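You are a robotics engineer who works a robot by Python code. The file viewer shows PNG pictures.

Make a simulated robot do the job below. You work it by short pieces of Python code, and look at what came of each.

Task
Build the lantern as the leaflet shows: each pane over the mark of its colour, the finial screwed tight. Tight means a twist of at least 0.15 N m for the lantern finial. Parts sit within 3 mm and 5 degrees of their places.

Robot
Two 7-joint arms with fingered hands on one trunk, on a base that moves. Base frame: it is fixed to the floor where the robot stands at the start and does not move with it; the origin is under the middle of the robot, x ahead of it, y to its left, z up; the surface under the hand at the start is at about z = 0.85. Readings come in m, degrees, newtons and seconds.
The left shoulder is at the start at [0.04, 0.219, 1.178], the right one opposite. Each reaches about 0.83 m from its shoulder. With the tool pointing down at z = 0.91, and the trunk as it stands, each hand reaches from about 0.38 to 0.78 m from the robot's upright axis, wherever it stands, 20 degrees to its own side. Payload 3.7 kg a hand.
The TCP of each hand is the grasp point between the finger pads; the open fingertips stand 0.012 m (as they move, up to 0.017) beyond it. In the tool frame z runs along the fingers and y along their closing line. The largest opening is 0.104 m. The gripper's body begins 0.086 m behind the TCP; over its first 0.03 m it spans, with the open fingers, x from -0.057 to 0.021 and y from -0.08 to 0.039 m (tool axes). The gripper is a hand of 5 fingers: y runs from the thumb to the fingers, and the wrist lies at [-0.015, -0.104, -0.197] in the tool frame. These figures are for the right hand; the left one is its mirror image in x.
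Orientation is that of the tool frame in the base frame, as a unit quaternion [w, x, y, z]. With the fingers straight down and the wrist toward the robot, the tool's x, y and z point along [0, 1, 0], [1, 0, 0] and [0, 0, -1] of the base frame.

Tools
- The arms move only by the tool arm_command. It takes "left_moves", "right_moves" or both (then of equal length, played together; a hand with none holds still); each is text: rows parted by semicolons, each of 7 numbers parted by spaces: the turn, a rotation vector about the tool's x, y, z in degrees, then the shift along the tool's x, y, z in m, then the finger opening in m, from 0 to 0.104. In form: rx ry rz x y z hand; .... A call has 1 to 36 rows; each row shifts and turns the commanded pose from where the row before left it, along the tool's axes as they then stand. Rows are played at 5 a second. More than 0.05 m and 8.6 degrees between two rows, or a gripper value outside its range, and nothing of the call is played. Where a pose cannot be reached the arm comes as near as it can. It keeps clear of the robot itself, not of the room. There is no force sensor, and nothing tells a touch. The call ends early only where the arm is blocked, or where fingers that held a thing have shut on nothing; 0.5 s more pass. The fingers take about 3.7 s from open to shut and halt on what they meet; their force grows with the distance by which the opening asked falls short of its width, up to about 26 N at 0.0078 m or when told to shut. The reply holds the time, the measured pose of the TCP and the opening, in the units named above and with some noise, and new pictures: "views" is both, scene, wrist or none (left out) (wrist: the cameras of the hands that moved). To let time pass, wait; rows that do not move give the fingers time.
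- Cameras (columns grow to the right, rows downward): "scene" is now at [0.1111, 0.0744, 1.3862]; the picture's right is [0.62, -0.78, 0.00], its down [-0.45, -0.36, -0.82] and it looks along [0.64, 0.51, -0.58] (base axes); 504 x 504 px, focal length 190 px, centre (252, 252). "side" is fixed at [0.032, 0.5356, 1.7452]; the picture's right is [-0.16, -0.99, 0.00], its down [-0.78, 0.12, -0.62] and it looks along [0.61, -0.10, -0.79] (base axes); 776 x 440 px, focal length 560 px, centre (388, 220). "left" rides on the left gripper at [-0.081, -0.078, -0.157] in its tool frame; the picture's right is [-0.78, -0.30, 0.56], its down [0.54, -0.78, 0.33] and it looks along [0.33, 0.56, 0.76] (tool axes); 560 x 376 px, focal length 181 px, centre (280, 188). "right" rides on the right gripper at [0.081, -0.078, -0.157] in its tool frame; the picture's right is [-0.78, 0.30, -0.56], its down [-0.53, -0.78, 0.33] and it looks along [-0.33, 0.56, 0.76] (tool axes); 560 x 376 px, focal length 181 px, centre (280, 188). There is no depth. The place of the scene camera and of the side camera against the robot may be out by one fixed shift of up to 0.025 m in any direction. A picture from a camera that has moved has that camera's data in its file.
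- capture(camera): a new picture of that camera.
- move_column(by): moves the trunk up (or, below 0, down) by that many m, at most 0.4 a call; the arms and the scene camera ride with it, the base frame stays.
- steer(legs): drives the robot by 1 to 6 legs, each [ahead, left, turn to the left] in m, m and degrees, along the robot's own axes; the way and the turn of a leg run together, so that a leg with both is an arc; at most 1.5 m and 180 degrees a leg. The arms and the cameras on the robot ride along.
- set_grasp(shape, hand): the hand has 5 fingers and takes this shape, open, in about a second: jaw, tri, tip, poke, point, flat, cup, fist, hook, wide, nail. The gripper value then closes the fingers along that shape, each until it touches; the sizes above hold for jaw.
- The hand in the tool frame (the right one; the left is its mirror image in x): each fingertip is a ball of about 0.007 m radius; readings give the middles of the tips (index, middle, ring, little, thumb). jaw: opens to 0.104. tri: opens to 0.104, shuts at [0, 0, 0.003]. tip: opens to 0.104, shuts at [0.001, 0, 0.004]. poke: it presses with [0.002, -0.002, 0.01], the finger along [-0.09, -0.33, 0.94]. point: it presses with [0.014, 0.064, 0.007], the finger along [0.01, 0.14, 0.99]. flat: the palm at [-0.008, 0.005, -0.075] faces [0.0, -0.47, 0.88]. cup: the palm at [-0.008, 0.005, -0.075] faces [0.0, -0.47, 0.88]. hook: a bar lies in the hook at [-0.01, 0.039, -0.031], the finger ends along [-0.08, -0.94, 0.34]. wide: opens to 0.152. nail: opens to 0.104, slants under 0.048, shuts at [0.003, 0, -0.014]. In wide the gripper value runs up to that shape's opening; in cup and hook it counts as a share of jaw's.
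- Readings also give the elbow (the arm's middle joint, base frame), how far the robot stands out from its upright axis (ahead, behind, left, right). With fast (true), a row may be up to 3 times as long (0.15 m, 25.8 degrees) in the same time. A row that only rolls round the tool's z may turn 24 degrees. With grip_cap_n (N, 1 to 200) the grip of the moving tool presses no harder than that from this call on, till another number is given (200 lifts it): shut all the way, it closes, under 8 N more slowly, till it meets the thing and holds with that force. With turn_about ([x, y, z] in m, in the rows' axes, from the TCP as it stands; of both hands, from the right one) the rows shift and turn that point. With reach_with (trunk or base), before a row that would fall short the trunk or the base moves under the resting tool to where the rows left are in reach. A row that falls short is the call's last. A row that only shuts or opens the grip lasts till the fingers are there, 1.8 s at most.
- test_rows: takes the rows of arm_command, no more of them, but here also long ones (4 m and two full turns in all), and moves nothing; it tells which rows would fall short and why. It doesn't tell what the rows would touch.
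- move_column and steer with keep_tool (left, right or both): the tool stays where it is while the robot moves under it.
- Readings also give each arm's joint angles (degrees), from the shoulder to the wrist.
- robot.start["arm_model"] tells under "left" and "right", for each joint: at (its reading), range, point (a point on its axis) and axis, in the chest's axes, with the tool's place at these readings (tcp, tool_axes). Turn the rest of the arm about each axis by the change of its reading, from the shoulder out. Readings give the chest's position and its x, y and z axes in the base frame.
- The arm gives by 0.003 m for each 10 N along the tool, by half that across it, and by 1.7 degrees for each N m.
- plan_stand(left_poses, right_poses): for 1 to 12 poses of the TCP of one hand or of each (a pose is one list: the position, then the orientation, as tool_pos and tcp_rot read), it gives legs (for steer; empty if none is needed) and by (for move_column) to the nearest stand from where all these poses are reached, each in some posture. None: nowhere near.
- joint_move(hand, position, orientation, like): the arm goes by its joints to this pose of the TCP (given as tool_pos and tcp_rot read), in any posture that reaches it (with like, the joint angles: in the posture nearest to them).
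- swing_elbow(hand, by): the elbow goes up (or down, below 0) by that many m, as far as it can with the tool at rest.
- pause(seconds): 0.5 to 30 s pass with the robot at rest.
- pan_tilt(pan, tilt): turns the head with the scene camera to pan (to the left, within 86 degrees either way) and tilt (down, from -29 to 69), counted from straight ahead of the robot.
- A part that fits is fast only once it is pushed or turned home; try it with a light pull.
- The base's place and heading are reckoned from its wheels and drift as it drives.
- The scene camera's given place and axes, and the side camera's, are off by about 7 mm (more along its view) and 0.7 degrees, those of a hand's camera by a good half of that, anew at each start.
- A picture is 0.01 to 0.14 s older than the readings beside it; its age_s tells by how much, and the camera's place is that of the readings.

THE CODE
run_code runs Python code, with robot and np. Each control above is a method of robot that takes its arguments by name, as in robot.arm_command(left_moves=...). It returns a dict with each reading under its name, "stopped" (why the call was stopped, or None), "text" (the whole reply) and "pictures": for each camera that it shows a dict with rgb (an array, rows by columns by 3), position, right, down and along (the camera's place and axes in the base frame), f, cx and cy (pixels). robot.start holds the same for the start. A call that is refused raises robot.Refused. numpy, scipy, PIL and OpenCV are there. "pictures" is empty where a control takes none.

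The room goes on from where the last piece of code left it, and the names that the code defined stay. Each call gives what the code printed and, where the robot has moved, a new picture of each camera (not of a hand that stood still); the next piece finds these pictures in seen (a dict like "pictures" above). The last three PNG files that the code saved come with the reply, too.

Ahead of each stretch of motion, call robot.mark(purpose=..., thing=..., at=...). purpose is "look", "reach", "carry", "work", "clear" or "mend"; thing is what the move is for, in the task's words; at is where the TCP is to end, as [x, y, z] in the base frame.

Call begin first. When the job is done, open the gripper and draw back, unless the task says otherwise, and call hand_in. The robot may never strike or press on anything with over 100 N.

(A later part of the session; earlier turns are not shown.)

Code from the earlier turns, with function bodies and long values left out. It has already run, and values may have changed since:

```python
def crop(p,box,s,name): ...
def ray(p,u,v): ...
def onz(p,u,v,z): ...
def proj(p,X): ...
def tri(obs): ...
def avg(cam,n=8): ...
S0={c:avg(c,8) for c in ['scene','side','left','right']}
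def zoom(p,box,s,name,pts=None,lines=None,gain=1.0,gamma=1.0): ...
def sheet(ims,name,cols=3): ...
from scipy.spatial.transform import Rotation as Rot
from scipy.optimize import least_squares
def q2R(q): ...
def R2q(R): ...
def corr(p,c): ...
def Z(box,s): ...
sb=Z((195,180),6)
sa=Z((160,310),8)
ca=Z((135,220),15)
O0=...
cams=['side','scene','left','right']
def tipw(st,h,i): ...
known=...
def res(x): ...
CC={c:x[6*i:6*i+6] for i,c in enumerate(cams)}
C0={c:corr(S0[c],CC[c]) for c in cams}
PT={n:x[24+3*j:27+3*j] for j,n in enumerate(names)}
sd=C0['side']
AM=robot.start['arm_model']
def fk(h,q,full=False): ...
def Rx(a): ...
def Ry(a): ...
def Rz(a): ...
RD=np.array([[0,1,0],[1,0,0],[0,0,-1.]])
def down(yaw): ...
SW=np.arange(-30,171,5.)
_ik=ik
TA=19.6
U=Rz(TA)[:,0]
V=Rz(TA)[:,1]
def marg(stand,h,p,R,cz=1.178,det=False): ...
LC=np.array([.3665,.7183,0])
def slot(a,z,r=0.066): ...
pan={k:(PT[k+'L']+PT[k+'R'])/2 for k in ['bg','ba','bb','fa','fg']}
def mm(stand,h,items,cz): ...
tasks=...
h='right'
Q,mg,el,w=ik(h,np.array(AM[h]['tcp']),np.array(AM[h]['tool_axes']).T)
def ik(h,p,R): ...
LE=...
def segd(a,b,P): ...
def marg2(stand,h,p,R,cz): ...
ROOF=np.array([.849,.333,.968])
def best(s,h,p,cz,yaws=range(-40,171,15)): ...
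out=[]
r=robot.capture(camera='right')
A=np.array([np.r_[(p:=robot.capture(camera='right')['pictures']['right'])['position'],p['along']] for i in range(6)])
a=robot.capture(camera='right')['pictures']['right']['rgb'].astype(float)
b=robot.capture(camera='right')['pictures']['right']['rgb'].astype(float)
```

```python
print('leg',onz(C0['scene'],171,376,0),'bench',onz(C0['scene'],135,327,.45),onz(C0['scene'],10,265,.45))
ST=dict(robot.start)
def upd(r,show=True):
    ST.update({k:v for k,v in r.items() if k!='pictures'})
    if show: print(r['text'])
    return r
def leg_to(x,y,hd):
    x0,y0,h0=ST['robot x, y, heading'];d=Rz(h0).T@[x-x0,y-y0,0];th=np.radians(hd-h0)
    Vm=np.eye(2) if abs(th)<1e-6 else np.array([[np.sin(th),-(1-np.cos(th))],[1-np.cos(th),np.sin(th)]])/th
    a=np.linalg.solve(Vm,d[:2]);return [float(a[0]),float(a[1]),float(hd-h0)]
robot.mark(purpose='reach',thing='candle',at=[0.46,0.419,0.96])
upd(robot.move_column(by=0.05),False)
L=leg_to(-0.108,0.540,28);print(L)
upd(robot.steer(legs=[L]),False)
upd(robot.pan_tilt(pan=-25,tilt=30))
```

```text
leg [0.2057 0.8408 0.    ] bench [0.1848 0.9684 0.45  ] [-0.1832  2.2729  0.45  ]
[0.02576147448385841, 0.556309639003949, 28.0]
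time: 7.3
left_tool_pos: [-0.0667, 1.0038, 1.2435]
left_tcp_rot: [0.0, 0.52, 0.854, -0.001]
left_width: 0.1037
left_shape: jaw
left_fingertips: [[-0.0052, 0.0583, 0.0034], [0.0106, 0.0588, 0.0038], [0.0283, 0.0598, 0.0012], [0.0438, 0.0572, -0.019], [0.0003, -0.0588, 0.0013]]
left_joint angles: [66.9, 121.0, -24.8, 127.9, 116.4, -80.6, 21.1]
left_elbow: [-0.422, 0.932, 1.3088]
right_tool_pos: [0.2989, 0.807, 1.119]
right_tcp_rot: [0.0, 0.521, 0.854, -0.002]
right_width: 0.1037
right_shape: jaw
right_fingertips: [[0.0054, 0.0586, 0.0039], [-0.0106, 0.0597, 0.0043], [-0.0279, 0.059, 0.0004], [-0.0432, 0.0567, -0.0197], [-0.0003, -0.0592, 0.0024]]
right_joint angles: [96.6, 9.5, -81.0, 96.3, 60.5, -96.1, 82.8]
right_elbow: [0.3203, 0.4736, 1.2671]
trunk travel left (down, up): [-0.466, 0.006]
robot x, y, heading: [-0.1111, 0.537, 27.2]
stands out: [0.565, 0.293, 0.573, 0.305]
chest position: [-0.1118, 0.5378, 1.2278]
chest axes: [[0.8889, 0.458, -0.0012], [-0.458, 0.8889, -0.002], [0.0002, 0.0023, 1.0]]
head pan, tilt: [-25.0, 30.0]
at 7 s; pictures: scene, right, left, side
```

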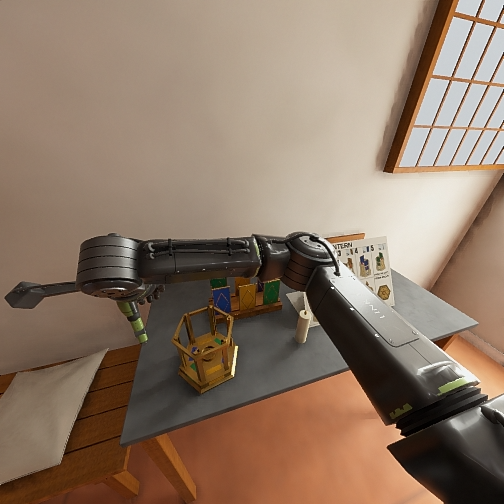

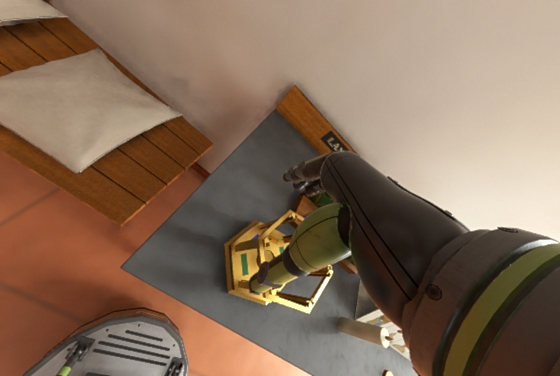

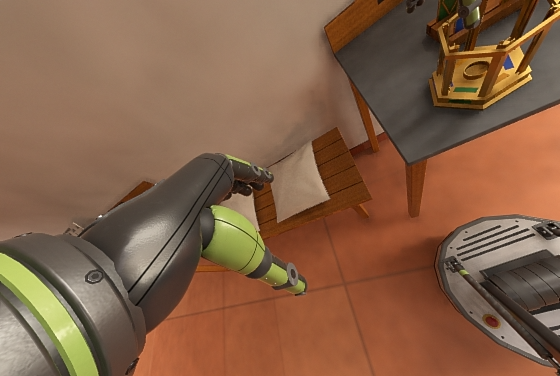

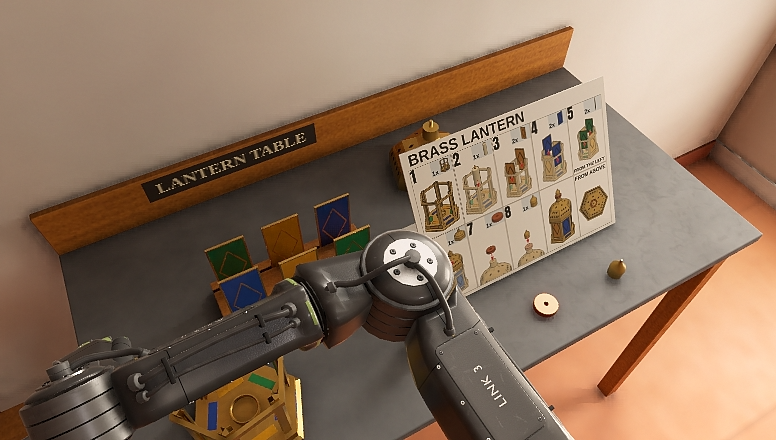

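```python
S1={c:avg(c,6) for c in cams};ST1=dict(ST)
C1={c:corr(S1[c],CC[c]) for c in cams}
for c in cams: print(c,S1[c]['position'],S1[c]['along'],S1[c]['right'])
def hexa(r,z,c=None,a0=0):
    c=LC if c is None else c
    return [np.array([c[0]+r*np.cos(np.radians(a+a0)),c[1]+r*np.sin(np.radians(a+a0)),z]) for a in range(0,361,60)]
zoom(C1['scene'],(160,270,330,400),8,'a.png',pts=PT.values(),gamma=.7)
zoom(C1['left'],(400,0,560,170),7,'b.png',pts=list(PT.values())+hexa(.087,1.005),gamma=.7)
zoom(C1['right'],(210,190,410,376),6,'c.png',pts=list(PT.values())+hexa(.087,1.005),gamma=.8)
```

```text
side [0.0319 0.5355 1.7452] [ 0.6108 -0.0963 -0.7859] [-0.1558 -0.9878  0.    ]
scene [0.0256 0.5529 1.448 ] [ 0.8648  0.0336 -0.5009] [ 0.0401 -0.9992  0.0023]
left [-0.0973  0.896   1.4014] [ 0.3403  0.5496 -0.7631] [ 0.0928 -0.8271 -0.5544]
right [0.1928 0.8435 1.2765] [ 0.646  -0.043  -0.7622] [ 0.62   -0.5529  0.5567]
at 7 s; pictures: a.png, b.png, c.png
```

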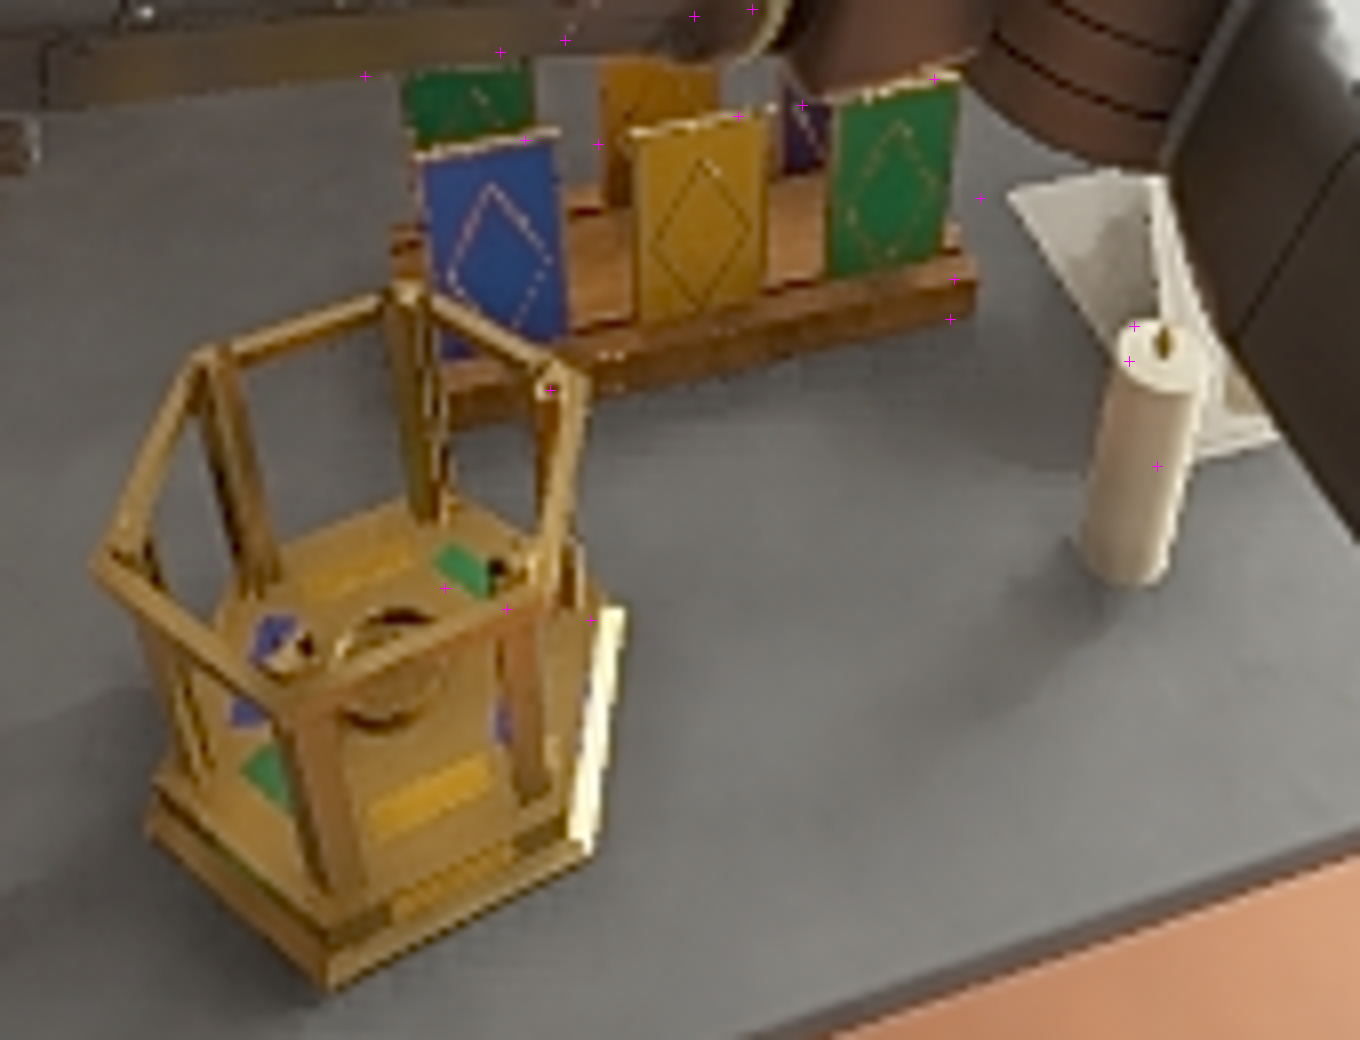

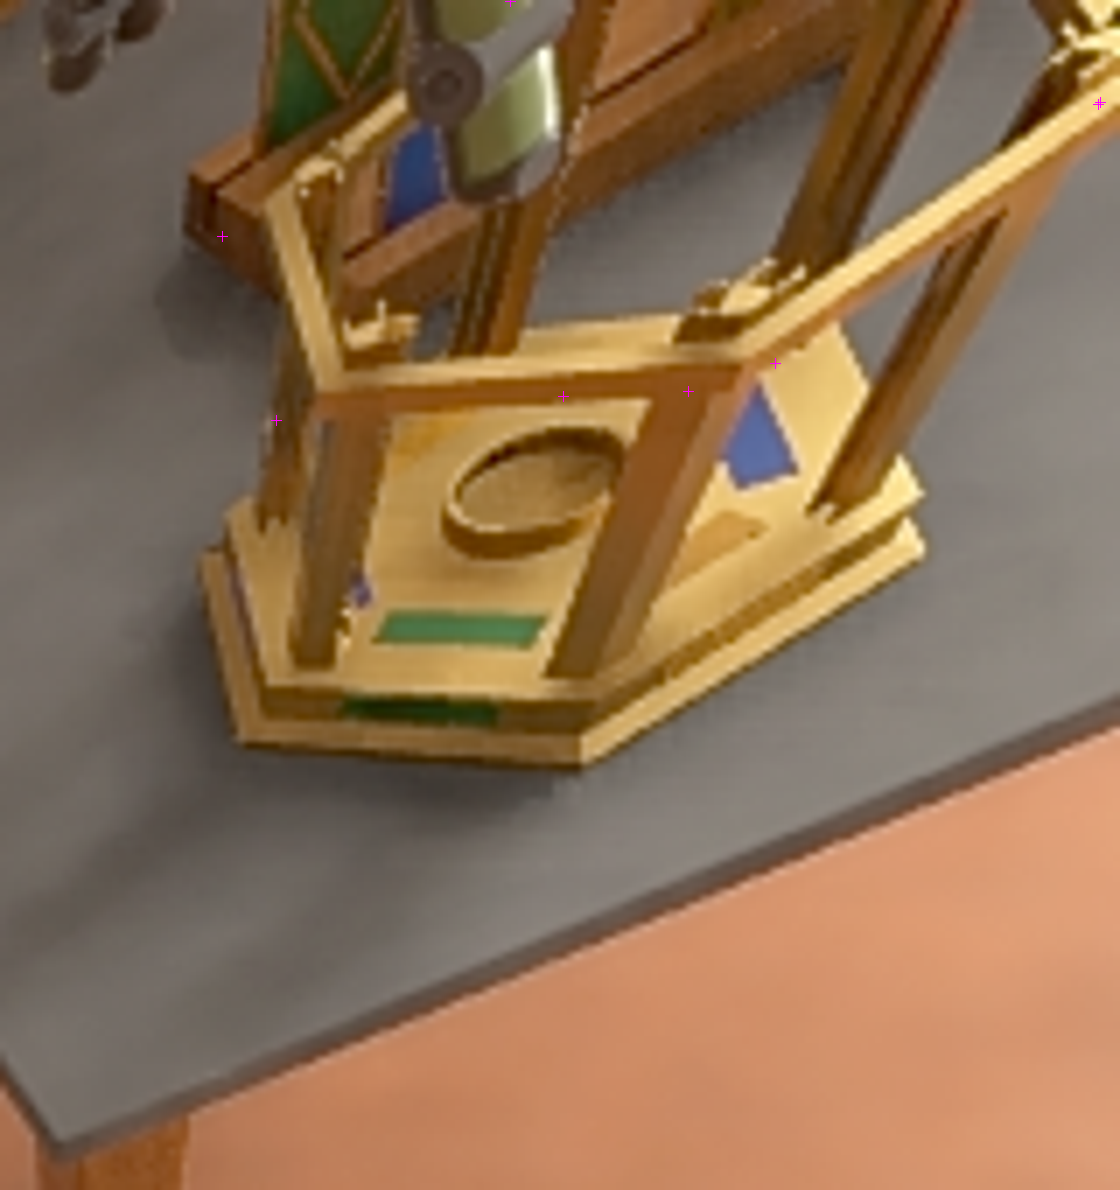

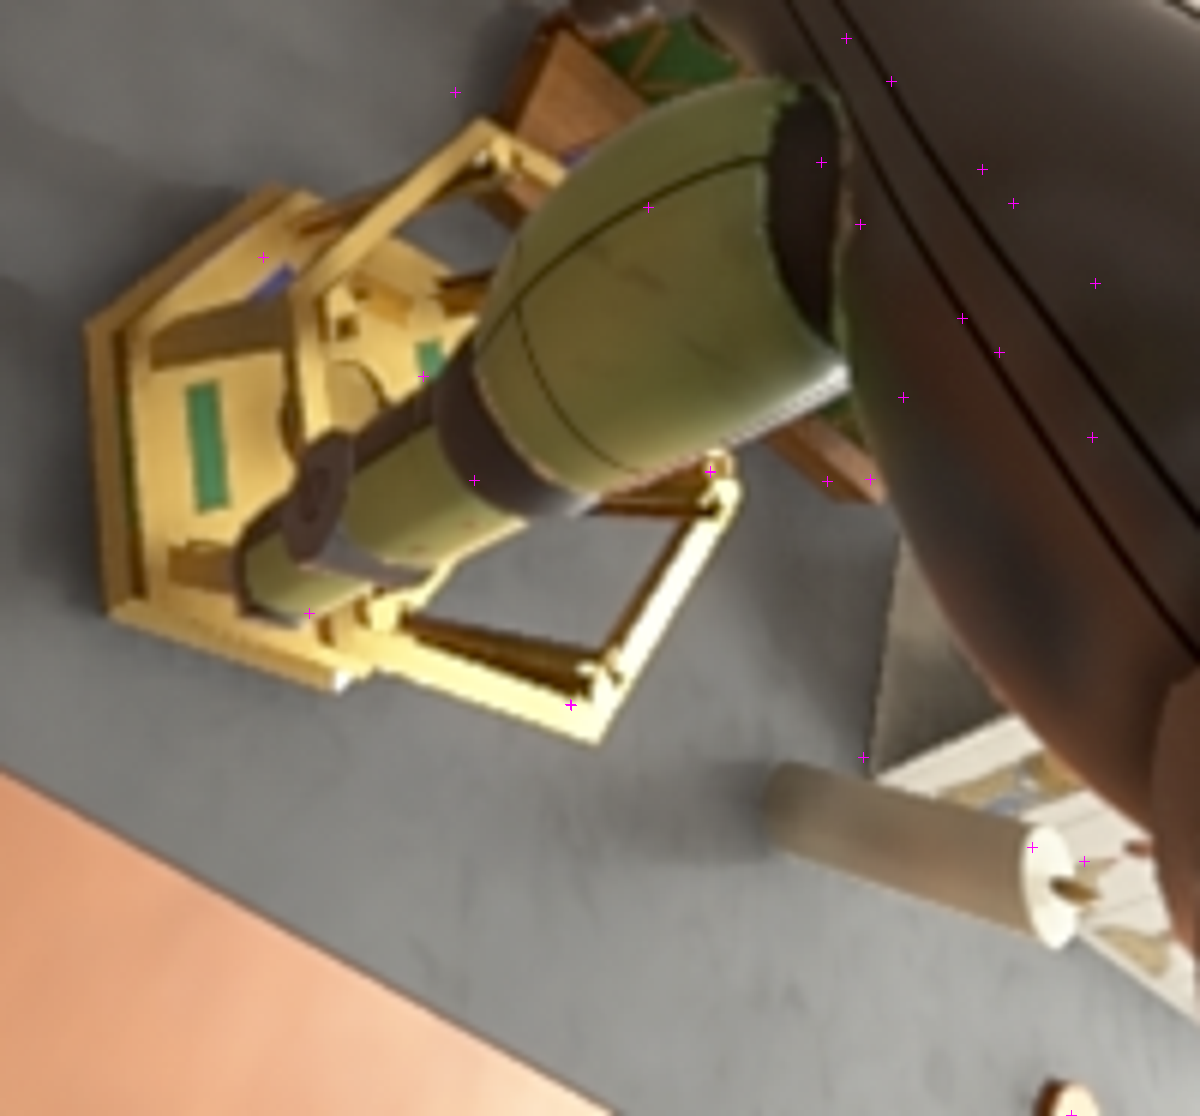

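```python
PIC={}  # name -> (pic, cam key, epoch)
for c in cams:
    PIC[c+'0']=(S0[c],c if c!='scene' else 'scene0',0)
    if c!='side': PIC[c+'1']=(S1[c],c if c!='scene' else 'scene1',1)
PAR={};PRI={}
def addp(n,v,s=None,m=None):
    PAR[n]=np.array(v,float)
    if s is not None: PRI[n]=(np.array(v if m is None else m,float),np.array(s,float))
for c in ('left','right'): addp(c,CC[c],[.005]*3+[.003]*3,np.zeros(6))
addp('side',CC['side'],[.01]*3+[.016]*3,np.zeros(6));addp('scene0',CC['scene'],[.01]*3+[.016]*3,np.zeros(6));addp('scene1',CC['scene'],[.01]*3+[.016]*3,np.zeros(6))
addp('E0',[0,-.012,0],[.03,.03,2])
addp('L',[.367,.706,0]);addp('Lg',[.087,1.005,.09,.888,.096,.862,.044,.055,.022])
EP=1
def ep2(p,e):
    R=Rz(e[2]);c=np.array([.4,.6,0]);q=dict(p);q['position']=R@(p['position']-c)+c+[e[0],e[1],0]
    for k in ('right','down','along'): q[k]=R@p[k]
    return q
def cam(n,P=None):
    P=PAR if P is None else P
    p,c,e=PIC[n];q=corr(p,P[c]+P.get('n_'+n,0))
    return ep2(q,P['E%d'%e]) if e!=EP else q
def lp(P,a,r,t,z):
    a=np.radians(a+P['L'][2]);return np.array([P['L'][0]+r*np.cos(a)-t*np.sin(a),P['L'][1]+r*np.sin(a)+t*np.cos(a),z])
FN={}
for k in range(6):
    FN['rail%d'%k]=lambda P,k=k:lp(P,60*k,P['Lg'][0],0,P['Lg'][1])
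    FN['floor%d'%k]=lambda P,k=k:lp(P,60*k,P['Lg'][2],0,P['Lg'][3])
    FN['base%d'%k]=lambda P,k=k:lp(P,60*k,P['Lg'][4],0,P['Lg'][5])
    for io,j in (('i',6),('o',7)):
        for s,sn in ((1,'+'),(-1,'-')):
            FN['m%d%s%s'%(30+60*k,io,sn)]=lambda P,k=k,j=j,s=s:lp(P,30+60*k,P['Lg'][j],s*P['Lg'][8],P['Lg'][3])
def pt(n,P=None):
    P=PAR if P is None else P
    return FN[n](P) if n in FN else P['p_'+n]
OBS=[];EXTRA=[]
def ob(pic,f,d,s=.4):
    for n,uv in d.items():
        OBS.append((pic,n,np.array(f(*uv) if f else uv,float),s))
def initfree():
    for n in set(o[1] for o in OBS):
        if n not in FN and 'p_'+n not in PAR:
            addp('p_'+n,tri([(cam(o[0]),*o[2]) for o in OBS if o[1]==n])[0])
for n,d in O0.items():
    n2={'LB':'rail5','LC':'rail4','baseB':'base5'}.get(n,n)
    if n=='mg': continue
    for c,uv in d.items(): ob(c+'0',None,{n2:uv})
ob('side0',sa,{'rail0':(555,105),'rail2':(76,880),'rail1':(118,385),'m330o+':(738,505),'m330o-':(925,579),'m330i-':(890,638),'m330i+':(703,562),'m90o-':(386,742),'m90i-':(463,734),'m90i+':(458,960),'m90o+':(381,968)})
ob('side0',sb,{'fbL':(140,617)})
ob('scene0',ca,{'base4':(565,1040),'base3':(215,985)},.6)
ob('scene1',Z((160,270),8),{'rail0':(410,280),'rail5':(590,375),'rail4':(545,595),'rail3':(285,705),'rail2':(92,562),'rail1':(198,350),'base3':(328,990),'base4':(590,855),'base5':(625,607),'base2':(145,828),
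 'fbL':(413,155),'fbR':(559,131),'faL':(631,133),'faR':(775,107),'fgL':(832,100),'fgR':(962,73),'candle':(1160,356),'flame':(1167,319),'rackT':(980,277),'rackB':(976,316),'lback':(1006,194)},.5)
ob('left1',Z((400,0),7),{'rail1':(265,200),'rail2':(315,393),'rail3':(752,362),'base3':(583,765),'base2':(240,742),'base4':(925,548),'base1':(200,552),'floor3':(590,703),'floor2':(265,685),'floor4':(925,493),'floor1':(226,515),'m150o-':(372,643),'m150o+':(530,647),'m150i+':(547,614),'m150i-':(387,611)})
ob('right1',Z((210,190),6),{'rail1':(482,116),'rail2':(293,288),'rail4':(597,745),'rail5':(742,487),'base2':(84,325),'base3':(105,612),'base4':(340,692),'base1':(277,182),'m150o-':(186,384),'m150i-':(217,379),'m150i+':(228,508),'m150o+':(197,514),'candle':(1050,886),'flame':(1100,897),'lBL':(872,778)},.5)
def known0(P):
    return np.concatenate([(proj(corr(S0[c],P[c if c!='scene' else 'scene0']),X)-uv)/s for c,X,uv,s in known])
EXTRA.append(known0)
EXTRA.append(lambda P:(P['scene0'][:3]-P['scene1'][:3])/.002)
def solve(free=None,obs=None,extra=None,verbose=True,thr=.9):
    obs=OBS if obs is None else obs;extra=EXTRA if extra is None else extra
    ks=list(PAR) if free is None else free;ix=np.cumsum([0]+[len(PAR[k]) for k in ks])
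    pn=list(set(o[0] for o in obs));nn=list(set(o[1] for o in obs))
    by={p:[o for o in obs if o[0]==p] for p in pn}
    def un(x):
        P=dict(PAR);P.update({k:x[ix[i]:ix[i+1]] for i,k in enumerate(ks)});return P
    def rs(x):
        P=un(x);X={n:pt(n,P) for n in nn}
        r=[(P[k]-PRI[k][0])/PRI[k][1] for k in ks if k in PRI]
        for p in pn:
            o=by[p];r.append(((proj(cam(p,P),np.array([X[a[1]] for a in o]))-np.array([a[2] for a in o]))/np.array([a[3] for a in o])[:,None]).ravel())
        for e in extra: r.append(np.ravel(e(P)))
        return np.concatenate(r)
    so=least_squares(rs,np.concatenate([PAR[k] for k in ks]),loss='soft_l1',x_scale='jac',max_nfev=40)
    PAR.update(un(so.x))
    sd_=np.sqrt(np.diag(np.linalg.pinv(so.jac.T@so.jac)))
    global SD;SD={k:sd_[ix[i]:ix[i+1]] for i,k in enumerate(ks)}
    if verbose:
        print('cost',so.cost,len(so.fun))
        for p,n,uv,s in obs:
            e=proj(cam(p),pt(n))-uv
            if np.abs(e).max()>thr: print('  big',p,n,e.round(1))
initfree();solve()
for k in PAR: print(k,PAR[k],SD[k])
```

```text
cost 53.87966271110181 302
  big scene1 rail3 [-1.2  0.5]
  big scene1 rail1 [-1.1  0.7]
  big left1 floor3 [ 1.1 -0.1]
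  big right1 rail5 [-0.9  2.9]
left [-0.0059 -0.      0.0031  0.0011 -0.0024 -0.0005] [0.0038 0.0025 0.003  0.0023 0.0027 0.0022]
right [-0.0011 -0.0005  0.0037 -0.0003 -0.0001  0.0001] [0.0033 0.0031 0.0032 0.0016 0.0016 0.0022]
side [-0.0033  0.0012 -0.0012 -0.0153 -0.0026 -0.0036] [0.0028 0.0035 0.0033 0.0047 0.003  0.0062]
scene0 [ 0.0033 -0.0039 -0.0062 -0.0077 -0.0082 -0.0079] [0.0038 0.0044 0.0031 0.0032 0.0028 0.0031]
scene1 [ 0.0037 -0.0033 -0.006  -0.009  -0.0046 -0.0122] [0.0038 0.0044 0.0033 0.0038 0.0029 0.0033]
E0 [-0.0005 -0.0116 -0.7403] [0.0035 0.0068 0.1898]
L [ 0.3663  0.7081 -0.7162] [0.0034 0.0019 0.2498]
Lg [0.0872 1.0084 0.0892 0.885  0.0966 0.863  0.044  0.0573 0.0215] [0.0009 0.0036 0.001  0.0048 0.001  0.005  0.0006 0.0007 0.0003]
p_lback [0.6823 0.4342 0.8576] [0.0072 0.0047 0.0064]
p_lBL [0.5017 0.3714 0.8605] [0.0047 0.005  0.0045]
p_fgL [0.5801 0.5391 1.005 ] [0.0056 0.0036 0.0041]
p_fbR [0.5453 0.6628 1.0094] [0.0053 0.0026 0.0043]
p_fbL [0.525  0.7234 1.0104] [0.0065 0.0026 0.0071]
p_lTL [0.6453 0.4206 1.1182] [0.0061 0.0047 0.0029]
p_rackB [0.589  0.4594 0.8595] [0.0057 0.0043 0.0054]
p_washer [0.4784 0.178  0.866 ] [0.0049 0.0068 0.0045]
p_faL [0.548  0.6306 1.0064] [0.0053 0.0028 0.0043]
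p_baL [0.6221 0.6553 1.0077] [0.0062 0.0028 0.0046]
p_lTR [0.7765 0.0257 1.1178] [0.0076 0.0084 0.0028]
p_candle [0.4564 0.4074 0.9796] [0.0043 0.0046 0.0037]
p_bgL [0.5906 0.7462 1.0072] [0.0061 0.0024 0.0051]
p_bbL [0.6544 0.5646 1.0055] [0.0064 0.0035 0.0043]
p_lBR [ 0.6356 -0.0238  0.8602] [0.007  0.0089 0.0055]
p_faR [0.5655 0.5681 1.0101] [0.0054 0.0034 0.0041]
p_rackT [0.5907 0.4591 0.8856] [0.0058 0.0043 0.0051]
p_fgR [0.598  0.477  1.0085] [0.0057 0.0042 0.0038]
p_flame [0.4569 0.4081 0.9986] [0.0043 0.0046 0.0035]
p_bgR [0.6112 0.6854 1.0077] [0.0062 0.0027 0.0048]
p_baR [0.6403 0.5931 1.0107] [0.0063 0.0033 0.0044]
p_bbR [0.6733 0.5028 1.0076] [0.0065 0.0041 0.0041]
p_fintip [0.5239 0.0255 0.8992] [0.0057 0.0082 0.0046]
at 7 s; pictures: none, as the robot has not moved
```

```python
from scipy.spatial.transform import Slerp
def pose(h): return np.array(ST[h+'_tool_pos']),q2R(ST[h+'_tcp_rot'])
CMD={};WID={'left':.104,'right':.104}
def plan(p0,R0,wps,v=0.18,blend=0.04,acc=0.35,rw=0.3):
    Ps=[np.array(p0,float)]+[np.array(w[0],float) for w in wps];Rs=[R0]+[w[1] for w in wps]
    Rr=Rot.from_matrix(Rs);sl=Slerp(np.arange(len(Ps)),Rr)
    ln=[max(np.linalg.norm(Ps[i+1]-Ps[i]),rw*(Rr[i].inv()*Rr[i+1]).magnitude(),1e-6) for i in range(len(wps))]
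    K=[np.r_[p,i] for i,p in enumerate(Ps)];pts=[K[0]]
    for i in range(1,len(K)-1):
        b=blend[i-1] if hasattr(blend,'__len__') else blend
        a=K[i]+(K[i-1]-K[i])*min(.5,b/ln[i-1]);c=K[i]+(K[i+1]-K[i])*min(.5,b/ln[i])
        for t in np.linspace(0,1,15): pts.append((1-t)**2*a+2*t*(1-t)*K[i]+t*t*c)
    pts.append(K[-1]);pts=np.array(pts);rr=sl(np.clip(pts[:,3],0,len(wps)))
    ds=np.maximum(np.linalg.norm(np.diff(pts[:,:3],axis=0),axis=1),rw*(rr[:-1].inv()*rr[1:]).magnitude())+1e-9
    s=np.r_[0,np.cumsum(ds)];Lg=s[-1]
    vp=min(v,np.sqrt(Lg*acc));ta=vp/acc;T=Lg/vp+ta;n=max(1,int(np.ceil(T*5)))
    t=np.arange(1,n+1)/n*T
    ss=np.where(t<ta,.5*acc*t*t,np.where(t>T-ta,Lg-.5*acc*(T-t)**2,vp*(t-ta/2)))
    X=np.stack([np.interp(ss,s,pts[:,k]) for k in range(4)],1)
    return [(x[:3],sl(np.clip(x[3],0,len(wps))).as_matrix()) for x in X]
def rows(p0,R0,tr,w):
    out=[];p,R=p0,R0
    for i,(p1,R1) in enumerate(tr):
        rv=np.degrees(Rot.from_matrix(R.T@R1).as_rotvec());d=R.T@(p1-p)
        wi=w(i,len(tr)) if callable(w) else w
        out.append('%.4f %.4f %.4f %.6f %.6f %.6f %.4f'%(*rv,*d,wi));p,R=p1,R1
    return '; '.join(out)
def brief(h,r):
    p,R=pose(h);e=Rot.from_matrix(R@RD.T).as_euler('ZYX',degrees=True)
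    print(h,'t',r['time'],'stop',r['stopped'],'p',p,'ypr',e.round(2),'w',r[h+'_width'],'q',r[h+'_joint angles'],'el',r[h+'_elbow'],'chest',r['chest position'])
    if h in CMD: print('   err mm',((p-CMD[h][0])*1000).round(1),'deg',np.degrees(Rot.from_matrix(R@CMD[h][1].T).as_rotvec()).round(2))
def go(h,wps,w=None,v=0.18,blend=0.04,test=False,cap=None,acc=.35,rw=.3,**kw):
    p0,R0=CMD.get(h) or pose(h);w=WID[h] if w is None else w
    tr=plan(p0,R0,wps,v,blend,acc,rw);txt=rows(p0,R0,tr,w)
    t=robot.test_rows(**{h+'_moves':txt})
    if test: print(len(tr),t['text']);return t
    if cap: kw['grip_cap_n']=cap
    r=upd(robot.arm_command(**{h+'_moves':txt},**kw),False)
    CMD[h]=tr[-1];WID[h]=w(len(tr)-1,len(tr)) if callable(w) else w
    brief(h,r)
    if r['stopped']: print(r['text']);CMD.pop(h)
    return r
cp=pt('candle')
t=go('right',[([cp[0],cp[1],1.05],down(55))],w=.07,test=True);print({k:v for k,v in t.items() if k!='text'})
```

```text
15 every row is in reach
right fingertips at the last pose, as now bent (base frame): [[0.485, 0.457, 1.048], [0.499, 0.448, 1.047], [0.513, 0.438, 1.051], [0.525, 0.428, 1.07], [0.423, 0.358, 1.049]]
{'stopped': None, 'every row is in reach': '', 'right fingertips at the last pose, as now bent (base frame)': [[0.485, 0.457, 1.048], [0.499, 0.448, 1.047], [0.513, 0.438, 1.051], [0.525, 0.428, 1.07], [0.423, 0.358, 1.049]], 'pictures': {}}
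at 7 s; pictures: scene, side
```

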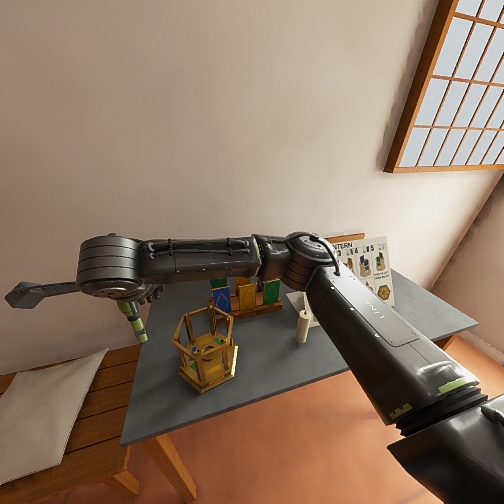

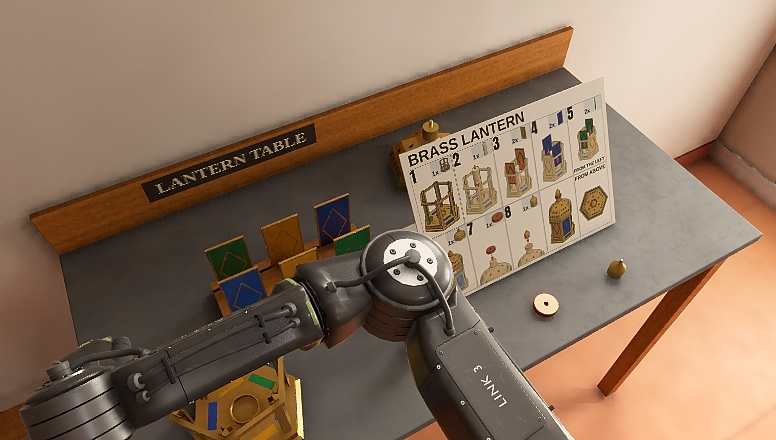

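```python
robot.mark(purpose='reach',thing='candle',at=[float(cp[0]),float(cp[1]),0.962])
r=upd(robot.set_grasp(shape='tri',hand='right'),False);print(r['right_fingertips'])
STS={}
def snap(i,cs=('right','scene','left','side'),n=5):
    STS[i]=dict(ST)
    for c in cs:
        p=avg(c,n)
        if c=='side':
            for k in ('position','right','down','along'): p[k]=S0['side'][k]
        PIC[c+str(i)]=(p,c if c!='scene' else 'scene%d'%EP,0 if c=='side' else EP)
go('right',[([.402,.545,1.074],down(45))],w=.085)
snap(2)
go('right',[([cp[0],cp[1],1.045],down(55))],w=.066)
snap(3)
print(ST['right_fingertips'])
allp=lambda:[pt(n) for n in set(o[1] for o in OBS)]
zoom(cam('right2'),(0,0,360,280),4,'a.png',pts=allp(),gamma=.8)
zoom(cam('right3'),(0,0,400,330),3.5,'b.png',pts=allp(),gamma=.8)
```

```text
[[0.0093, 0.0585, 0.0023], [-0.0084, 0.0588, 0.0038], [-0.0252, -0.008, -0.0494], [-0.037, -0.0089, -0.0562], [-0.0003, -0.0592, 0.0024]]
right t 11.3 stop None p [0.4037 0.5427 1.0754] ypr [44.87  0.    0.  ] w 0.0855 q [86.3, 66.3, -76.3, 121.8, 70.9, -70.5, 40.2] el [0.2818, 0.1732, 1.2249] chest [-0.1109, 0.5353, 1.2283]
   err mm [ 1.7 -2.3  1.4] deg [ 0.    0.   -0.13]
right t 13.2 stop None p [0.4579 0.4063 1.0453] ypr [55.09 -0.18  0.18] w 0.0654 q [78.1, 85.5, -74.6, 108.6, 94.0, -56.5, -6.0] el [0.2059, 0.099, 1.226] chest [-0.1115, 0.536, 1.2273]
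   err mm [ 1.5 -1.1  0.3] deg [0.25 0.04 0.09]
[[0.0076, 0.0397, 0.0043], [-0.009, 0.0399, 0.0039], [-0.0247, -0.0076, -0.0562], [-0.0356, -0.0077, -0.0618], [-0.0006, -0.0407, 0.0027]]
at 13 s; pictures: scene, right, side, a.png, b.png
```

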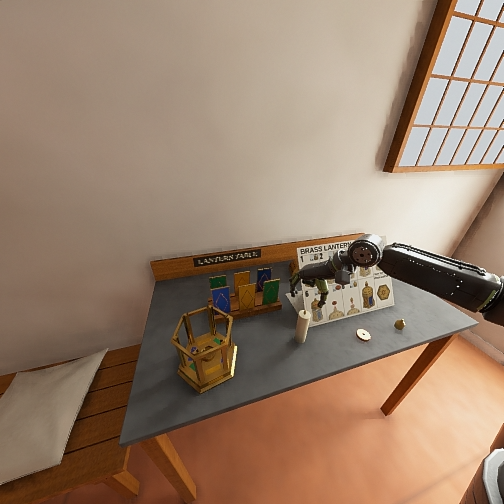

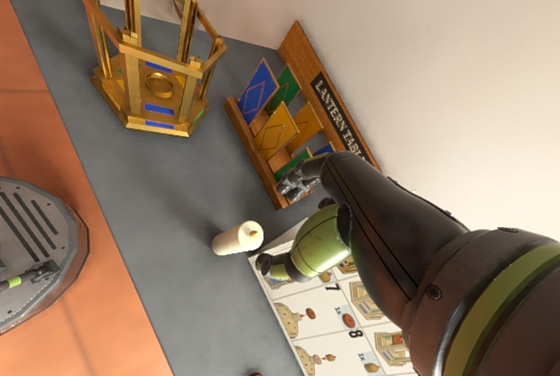

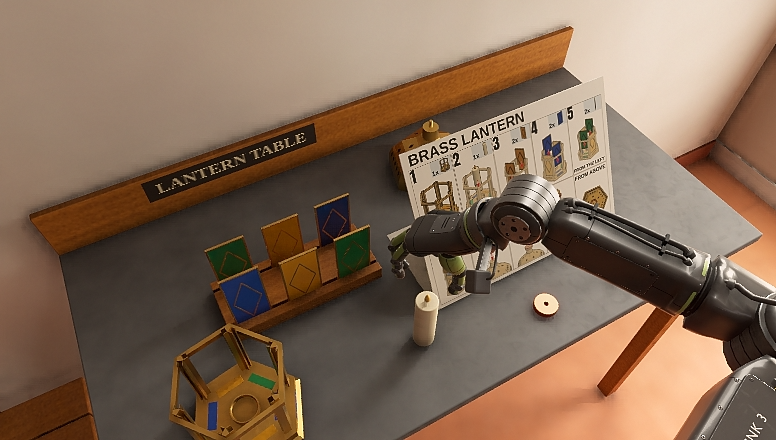

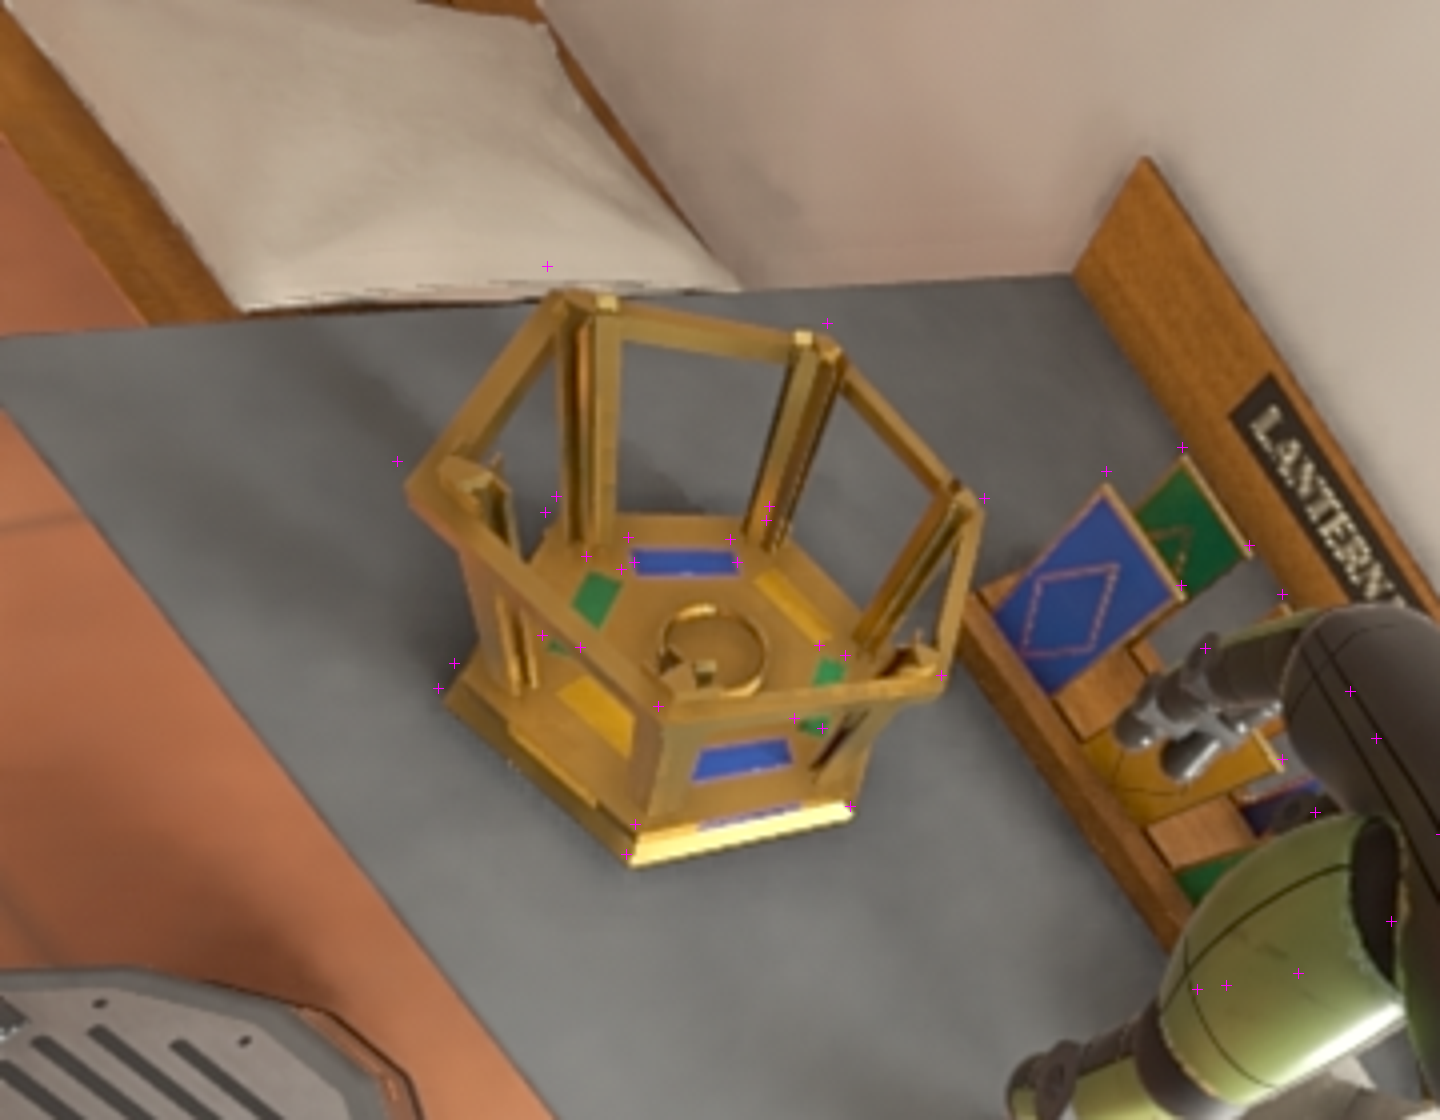

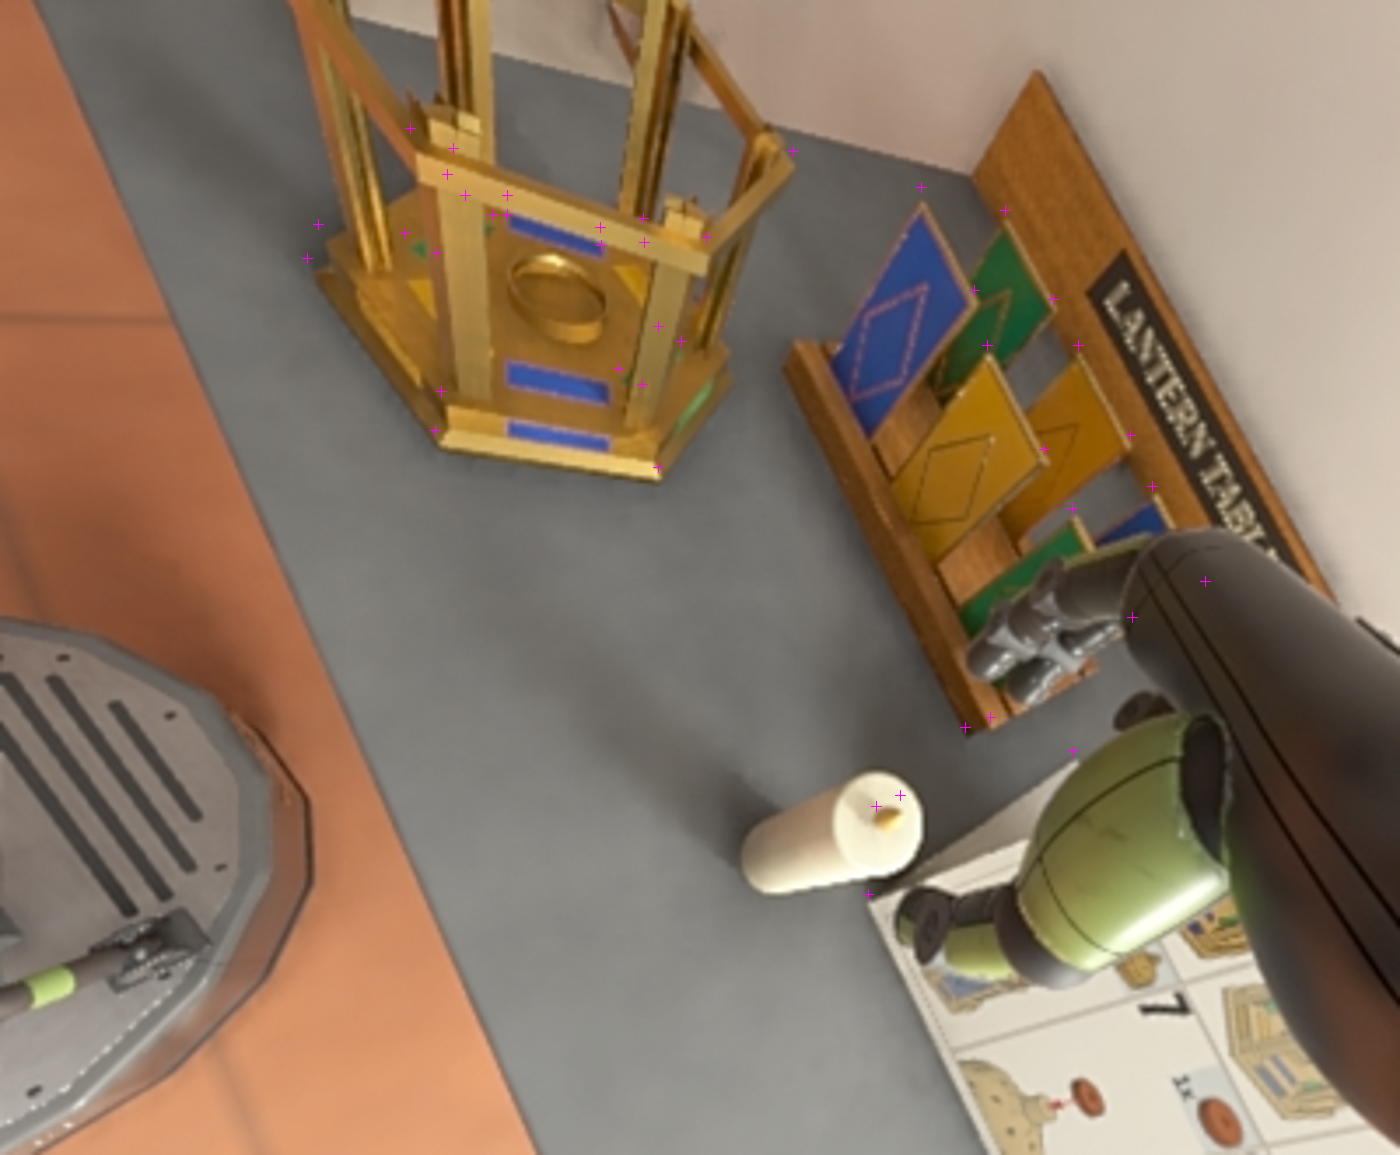

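```python
OBS[:]=[o for o in OBS if not(o[0]=='right1' and o[1]=='rail5')]
ob('right2',Z((0,0),4),{'rail0':(986,516),'rail2':(553,293),'rail3':(404,488),'rail5':(945,690),'base3':(443,703),'base4':(631,868),'base5':(854,818),'m90o+':(631,549),'m90o-':(735,549),'m90i-':(741,575),'m90i+':(635,575),'m270i-':(700,749),'m270i+':(785,739),'m270o+':(793,766),'m270o-':(691,781),'m150o-':(589,571),'m150i-':(623,579),'m150i+':(603,629),'fbL':(1108,483),'fbR':(1185,598),'bgL':(1186,456),'bgR':(1253,556),'faR':(1284,770),'baL':(1286,606)},.5)
ob('right3',Z((0,0),3.5),{'rail4':(418,155),'rail5':(710,253),'rail0':(794,165),'base3':(315,277),'base4':(440,449),'base5':(661,480),'base0':(733,380),'floor3':(328,245),'floor4':(449,408),'m270i-':(509,361),'m270i+':(606,376),'m270o+':(611,405),'m270o-':(508,388),'fbL':(922,202),'fbR':(978,303),'faL':(989,354),'faR':(1049,462),'bgL':(1006,224),'bgR':(1057,311),'baL':(1080,355),'baR':(1132,447),'fgL':(1076,517),'bbL':(1157,496),'candle':(878,824),'flame':(904,810),'lBL':(868,903),'rackT':(994,727),'rackB':(969,736)},.5)
def noise(n,a=.0015,t=.0005): addp('n_'+n,np.zeros(6),[a]*3+[t]*3)
for n in ('right0','right1','right2','right3','left0','left1'): noise(n)
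solve()
for k in PAR: print(k,PAR[k],SD[k])
for c in ('scene','left'):
    for i in (1,2,3): p=PIC[c+str(i)][0];print(c,i,p['position'],p['along'],p['right'])
import cv2
def shift(a,b,box):
    A=cv2.cvtColor(PIC[a][0]['rgb'],cv2.COLOR_RGB2GRAY)[box[1]:box[3],box[0]:box[2]].astype(np.float32);B=cv2.cvtColor(PIC[b][0]['rgb'],cv2.COLOR_RGB2GRAY)[box[1]:box[3],box[0]:box[2]].astype(np.float32)
    cc,M=cv2.findTransformECC(A,B,np.eye(2,3,dtype=np.float32),cv2.MOTION_TRANSLATION,(3,100,1e-6),None,3);return M[:,2],round(cc,3)
for i in (2,3): print(shift('scene1','scene%d'%i,(165,330,245,400)),shift('left1','left%d'%i,(420,50,540,120)))
zoom(cam('right2'),(95,65,255,225),8,'a.png',gamma=.8)
zoom(cam('right3'),(90,0,235,110),9,'b.png',gamma=.8)
```

```text
cost 115.16945076651234 440
  big side0 lBL [-0.9  0.2]
  big scene1 rail3 [-1.1  0.4]
  big scene1 rail1 [-1.   0.8]
  big left1 floor3 [ 1.1 -0.3]
  big right2 rail0 [ 0. -1.]
  big right2 rail2 [-0.1 -1.4]
  big right2 m90i+ [0.9 0.2]
  big right2 m270i- [-3.9  1.1]
  big right2 m150i- [0.6 0.9]
  big right2 m150i+ [-4.4  8.1]
  big right3 rail5 [-0.1  1.1]
  big right3 base0 [0.9 0.3]
  big right3 m270i+ [1.  2.4]
left [-0.0052 -0.0003  0.0039  0.0011 -0.0012 -0.0007] [0.0035 0.0026 0.0027 0.0022 0.0022 0.0022]
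right [-0.0034 -0.0023  0.0052  0.001  -0.0012  0.0006] [0.0024 0.0023 0.0024 0.0015 0.0016 0.002 ]
side [-0.002   0.0016  0.     -0.0182 -0.0021 -0.0085] [0.0027 0.0029 0.0027 0.0034 0.0028 0.0032]
scene0 [ 0.0041 -0.0015 -0.0069 -0.0091 -0.0071 -0.0087] [0.0034 0.0037 0.0027 0.003  0.0029 0.0026]
scene1 [ 0.0045 -0.0011 -0.0067 -0.0066 -0.0042 -0.0144] [0.0035 0.0037 0.0028 0.0029 0.0027 0.003 ]
E0 [-0.0002 -0.019  -0.7639] [0.0022 0.0023 0.1722]
L [ 0.3688  0.7058 -0.7055] [0.0016 0.0014 0.167 ]
Lg [0.088  1.0041 0.0896 0.8796 0.0976 0.8569 0.0443 0.0581 0.0217] [0.0003 0.0019 0.0005 0.0021 0.0004 0.0022 0.0003 0.0003 0.0002]
p_lback [0.6868 0.4286 0.8537] [0.004  0.0018 0.0047]
p_lBL [0.5041 0.3665 0.8567] [0.0021 0.0017 0.0024]
p_fgL [0.5831 0.5347 1.0033] [0.0021 0.0015 0.0025]
p_fbR [0.5498 0.6595 1.0058] [0.0018 0.0015 0.0023]
p_fbL [0.5295 0.7214 1.0056] [0.0018 0.0016 0.0023]
p_lTL [0.6493 0.4148 1.1164] [0.0026 0.0017 0.0025]
p_rackB [0.5929 0.4542 0.8553] [0.0025 0.0016 0.0033]
p_washer [0.4801 0.1707 0.8628] [0.0025 0.0021 0.0026]
p_faL [0.5508 0.627  1.0044] [0.0019 0.0015 0.0024]
p_baL [0.6266 0.6517 1.0045] [0.0021 0.0016 0.0024]
p_lTR [0.7808 0.0161 1.1165] [0.0039 0.0029 0.0025]
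p_candle [0.4589 0.4018 0.9759] [0.0019 0.0016 0.0022]
p_bgL [0.5965 0.7443 1.0025] [0.002  0.0017 0.0025]
p_bbL [0.659  0.5601 1.003 ] [0.0023 0.0016 0.0025]
p_lBR [ 0.6386 -0.0332  0.8565] [0.0041 0.0033 0.0046]
p_faR [0.57   0.564  1.0064] [0.002  0.0015 0.0023]
p_rackT [0.5948 0.4538 0.8815] [0.0026 0.0016 0.0032]
p_fgR [0.6018 0.4719 1.0056] [0.0024 0.0016 0.0026]
p_flame [0.4596 0.403  0.9956] [0.0019 0.0016 0.0022]
p_bgR [0.6166 0.6823 1.004 ] [0.0021 0.0016 0.0024]
p_baR [0.6456 0.5892 1.0068] [0.0022 0.0016 0.0025]
p_bbR [0.6779 0.4978 1.0048] [0.0028 0.0016 0.003 ]
p_fintip [0.526  0.0167 0.8959] [0.0032 0.0027 0.0034]
n_right0 [-0.0002  0.0004 -0.0001  0.0001  0.0001  0.    ] [0.0014 0.0015 0.0014 0.0005 0.0005 0.0005]
n_right1 [-0.0006 -0.0001 -0.0004 -0.0001  0.0001  0.    ] [0.0015 0.0014 0.0014 0.0005 0.0005 0.0005]
n_right2 [ 0.0005  0.0001  0.      0.     -0.0007  0.0002] [0.0014 0.0012 0.0013 0.0004 0.0007 0.0005]
n_right3 [ 0.     -0.0007  0.001   0.0001  0.0002 -0.0003] [0.0014 0.0014 0.0015 0.0005 0.0005 0.0005]
n_left0 [ 0.0002 -0.0007 -0.0003 -0.0001 -0.0001  0.    ] [0.0014 0.0015 0.0014 0.0005 0.0005 0.0005]
n_left1 [-0.0006  0.0007  0.0006  0.0002  0.     -0.    ] [0.0015 0.0015 0.0015 0.0005 0.0005 0.0005]
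scene 1 [0.0256 0.5529 1.448 ] [ 0.8648  0.0336 -0.5009] [ 0.0401 -0.9992  0.0023]
scene 2 [0.0259 0.5503 1.4475] [ 0.8648  0.0344 -0.501 ] [ 0.04   -0.9992  0.0005]
scene 3 [0.0258 0.5495 1.4476] [ 0.8648  0.0347 -0.5009] [ 0.04   -0.9992 -0.0001]
left 1 [-0.0973  0.896   1.4014] [ 0.3403  0.5496 -0.7631] [ 0.0928 -0.8271 -0.5544]
left 2 [-0.0978  0.8938  1.4009] [ 0.3421  0.55   -0.7619] [ 0.0898 -0.8263 -0.556 ]
left 3 [-0.0979  0.8927  1.4024] [ 0.3408  0.5509 -0.7617] [ 0.0933 -0.8261 -0.5557]
(array([-0.5574, -0.0133], dtype=float32), 0.98) (array([-0.6082,  0.1962], dtype=float32), 0.99)
(array([-0.6905, -0.0099], dtype=float32), 0.977) (array([-1.0057,  0.3647], dtype=float32), 0.98)
at 13 s; pictures: a.png, b.png
```

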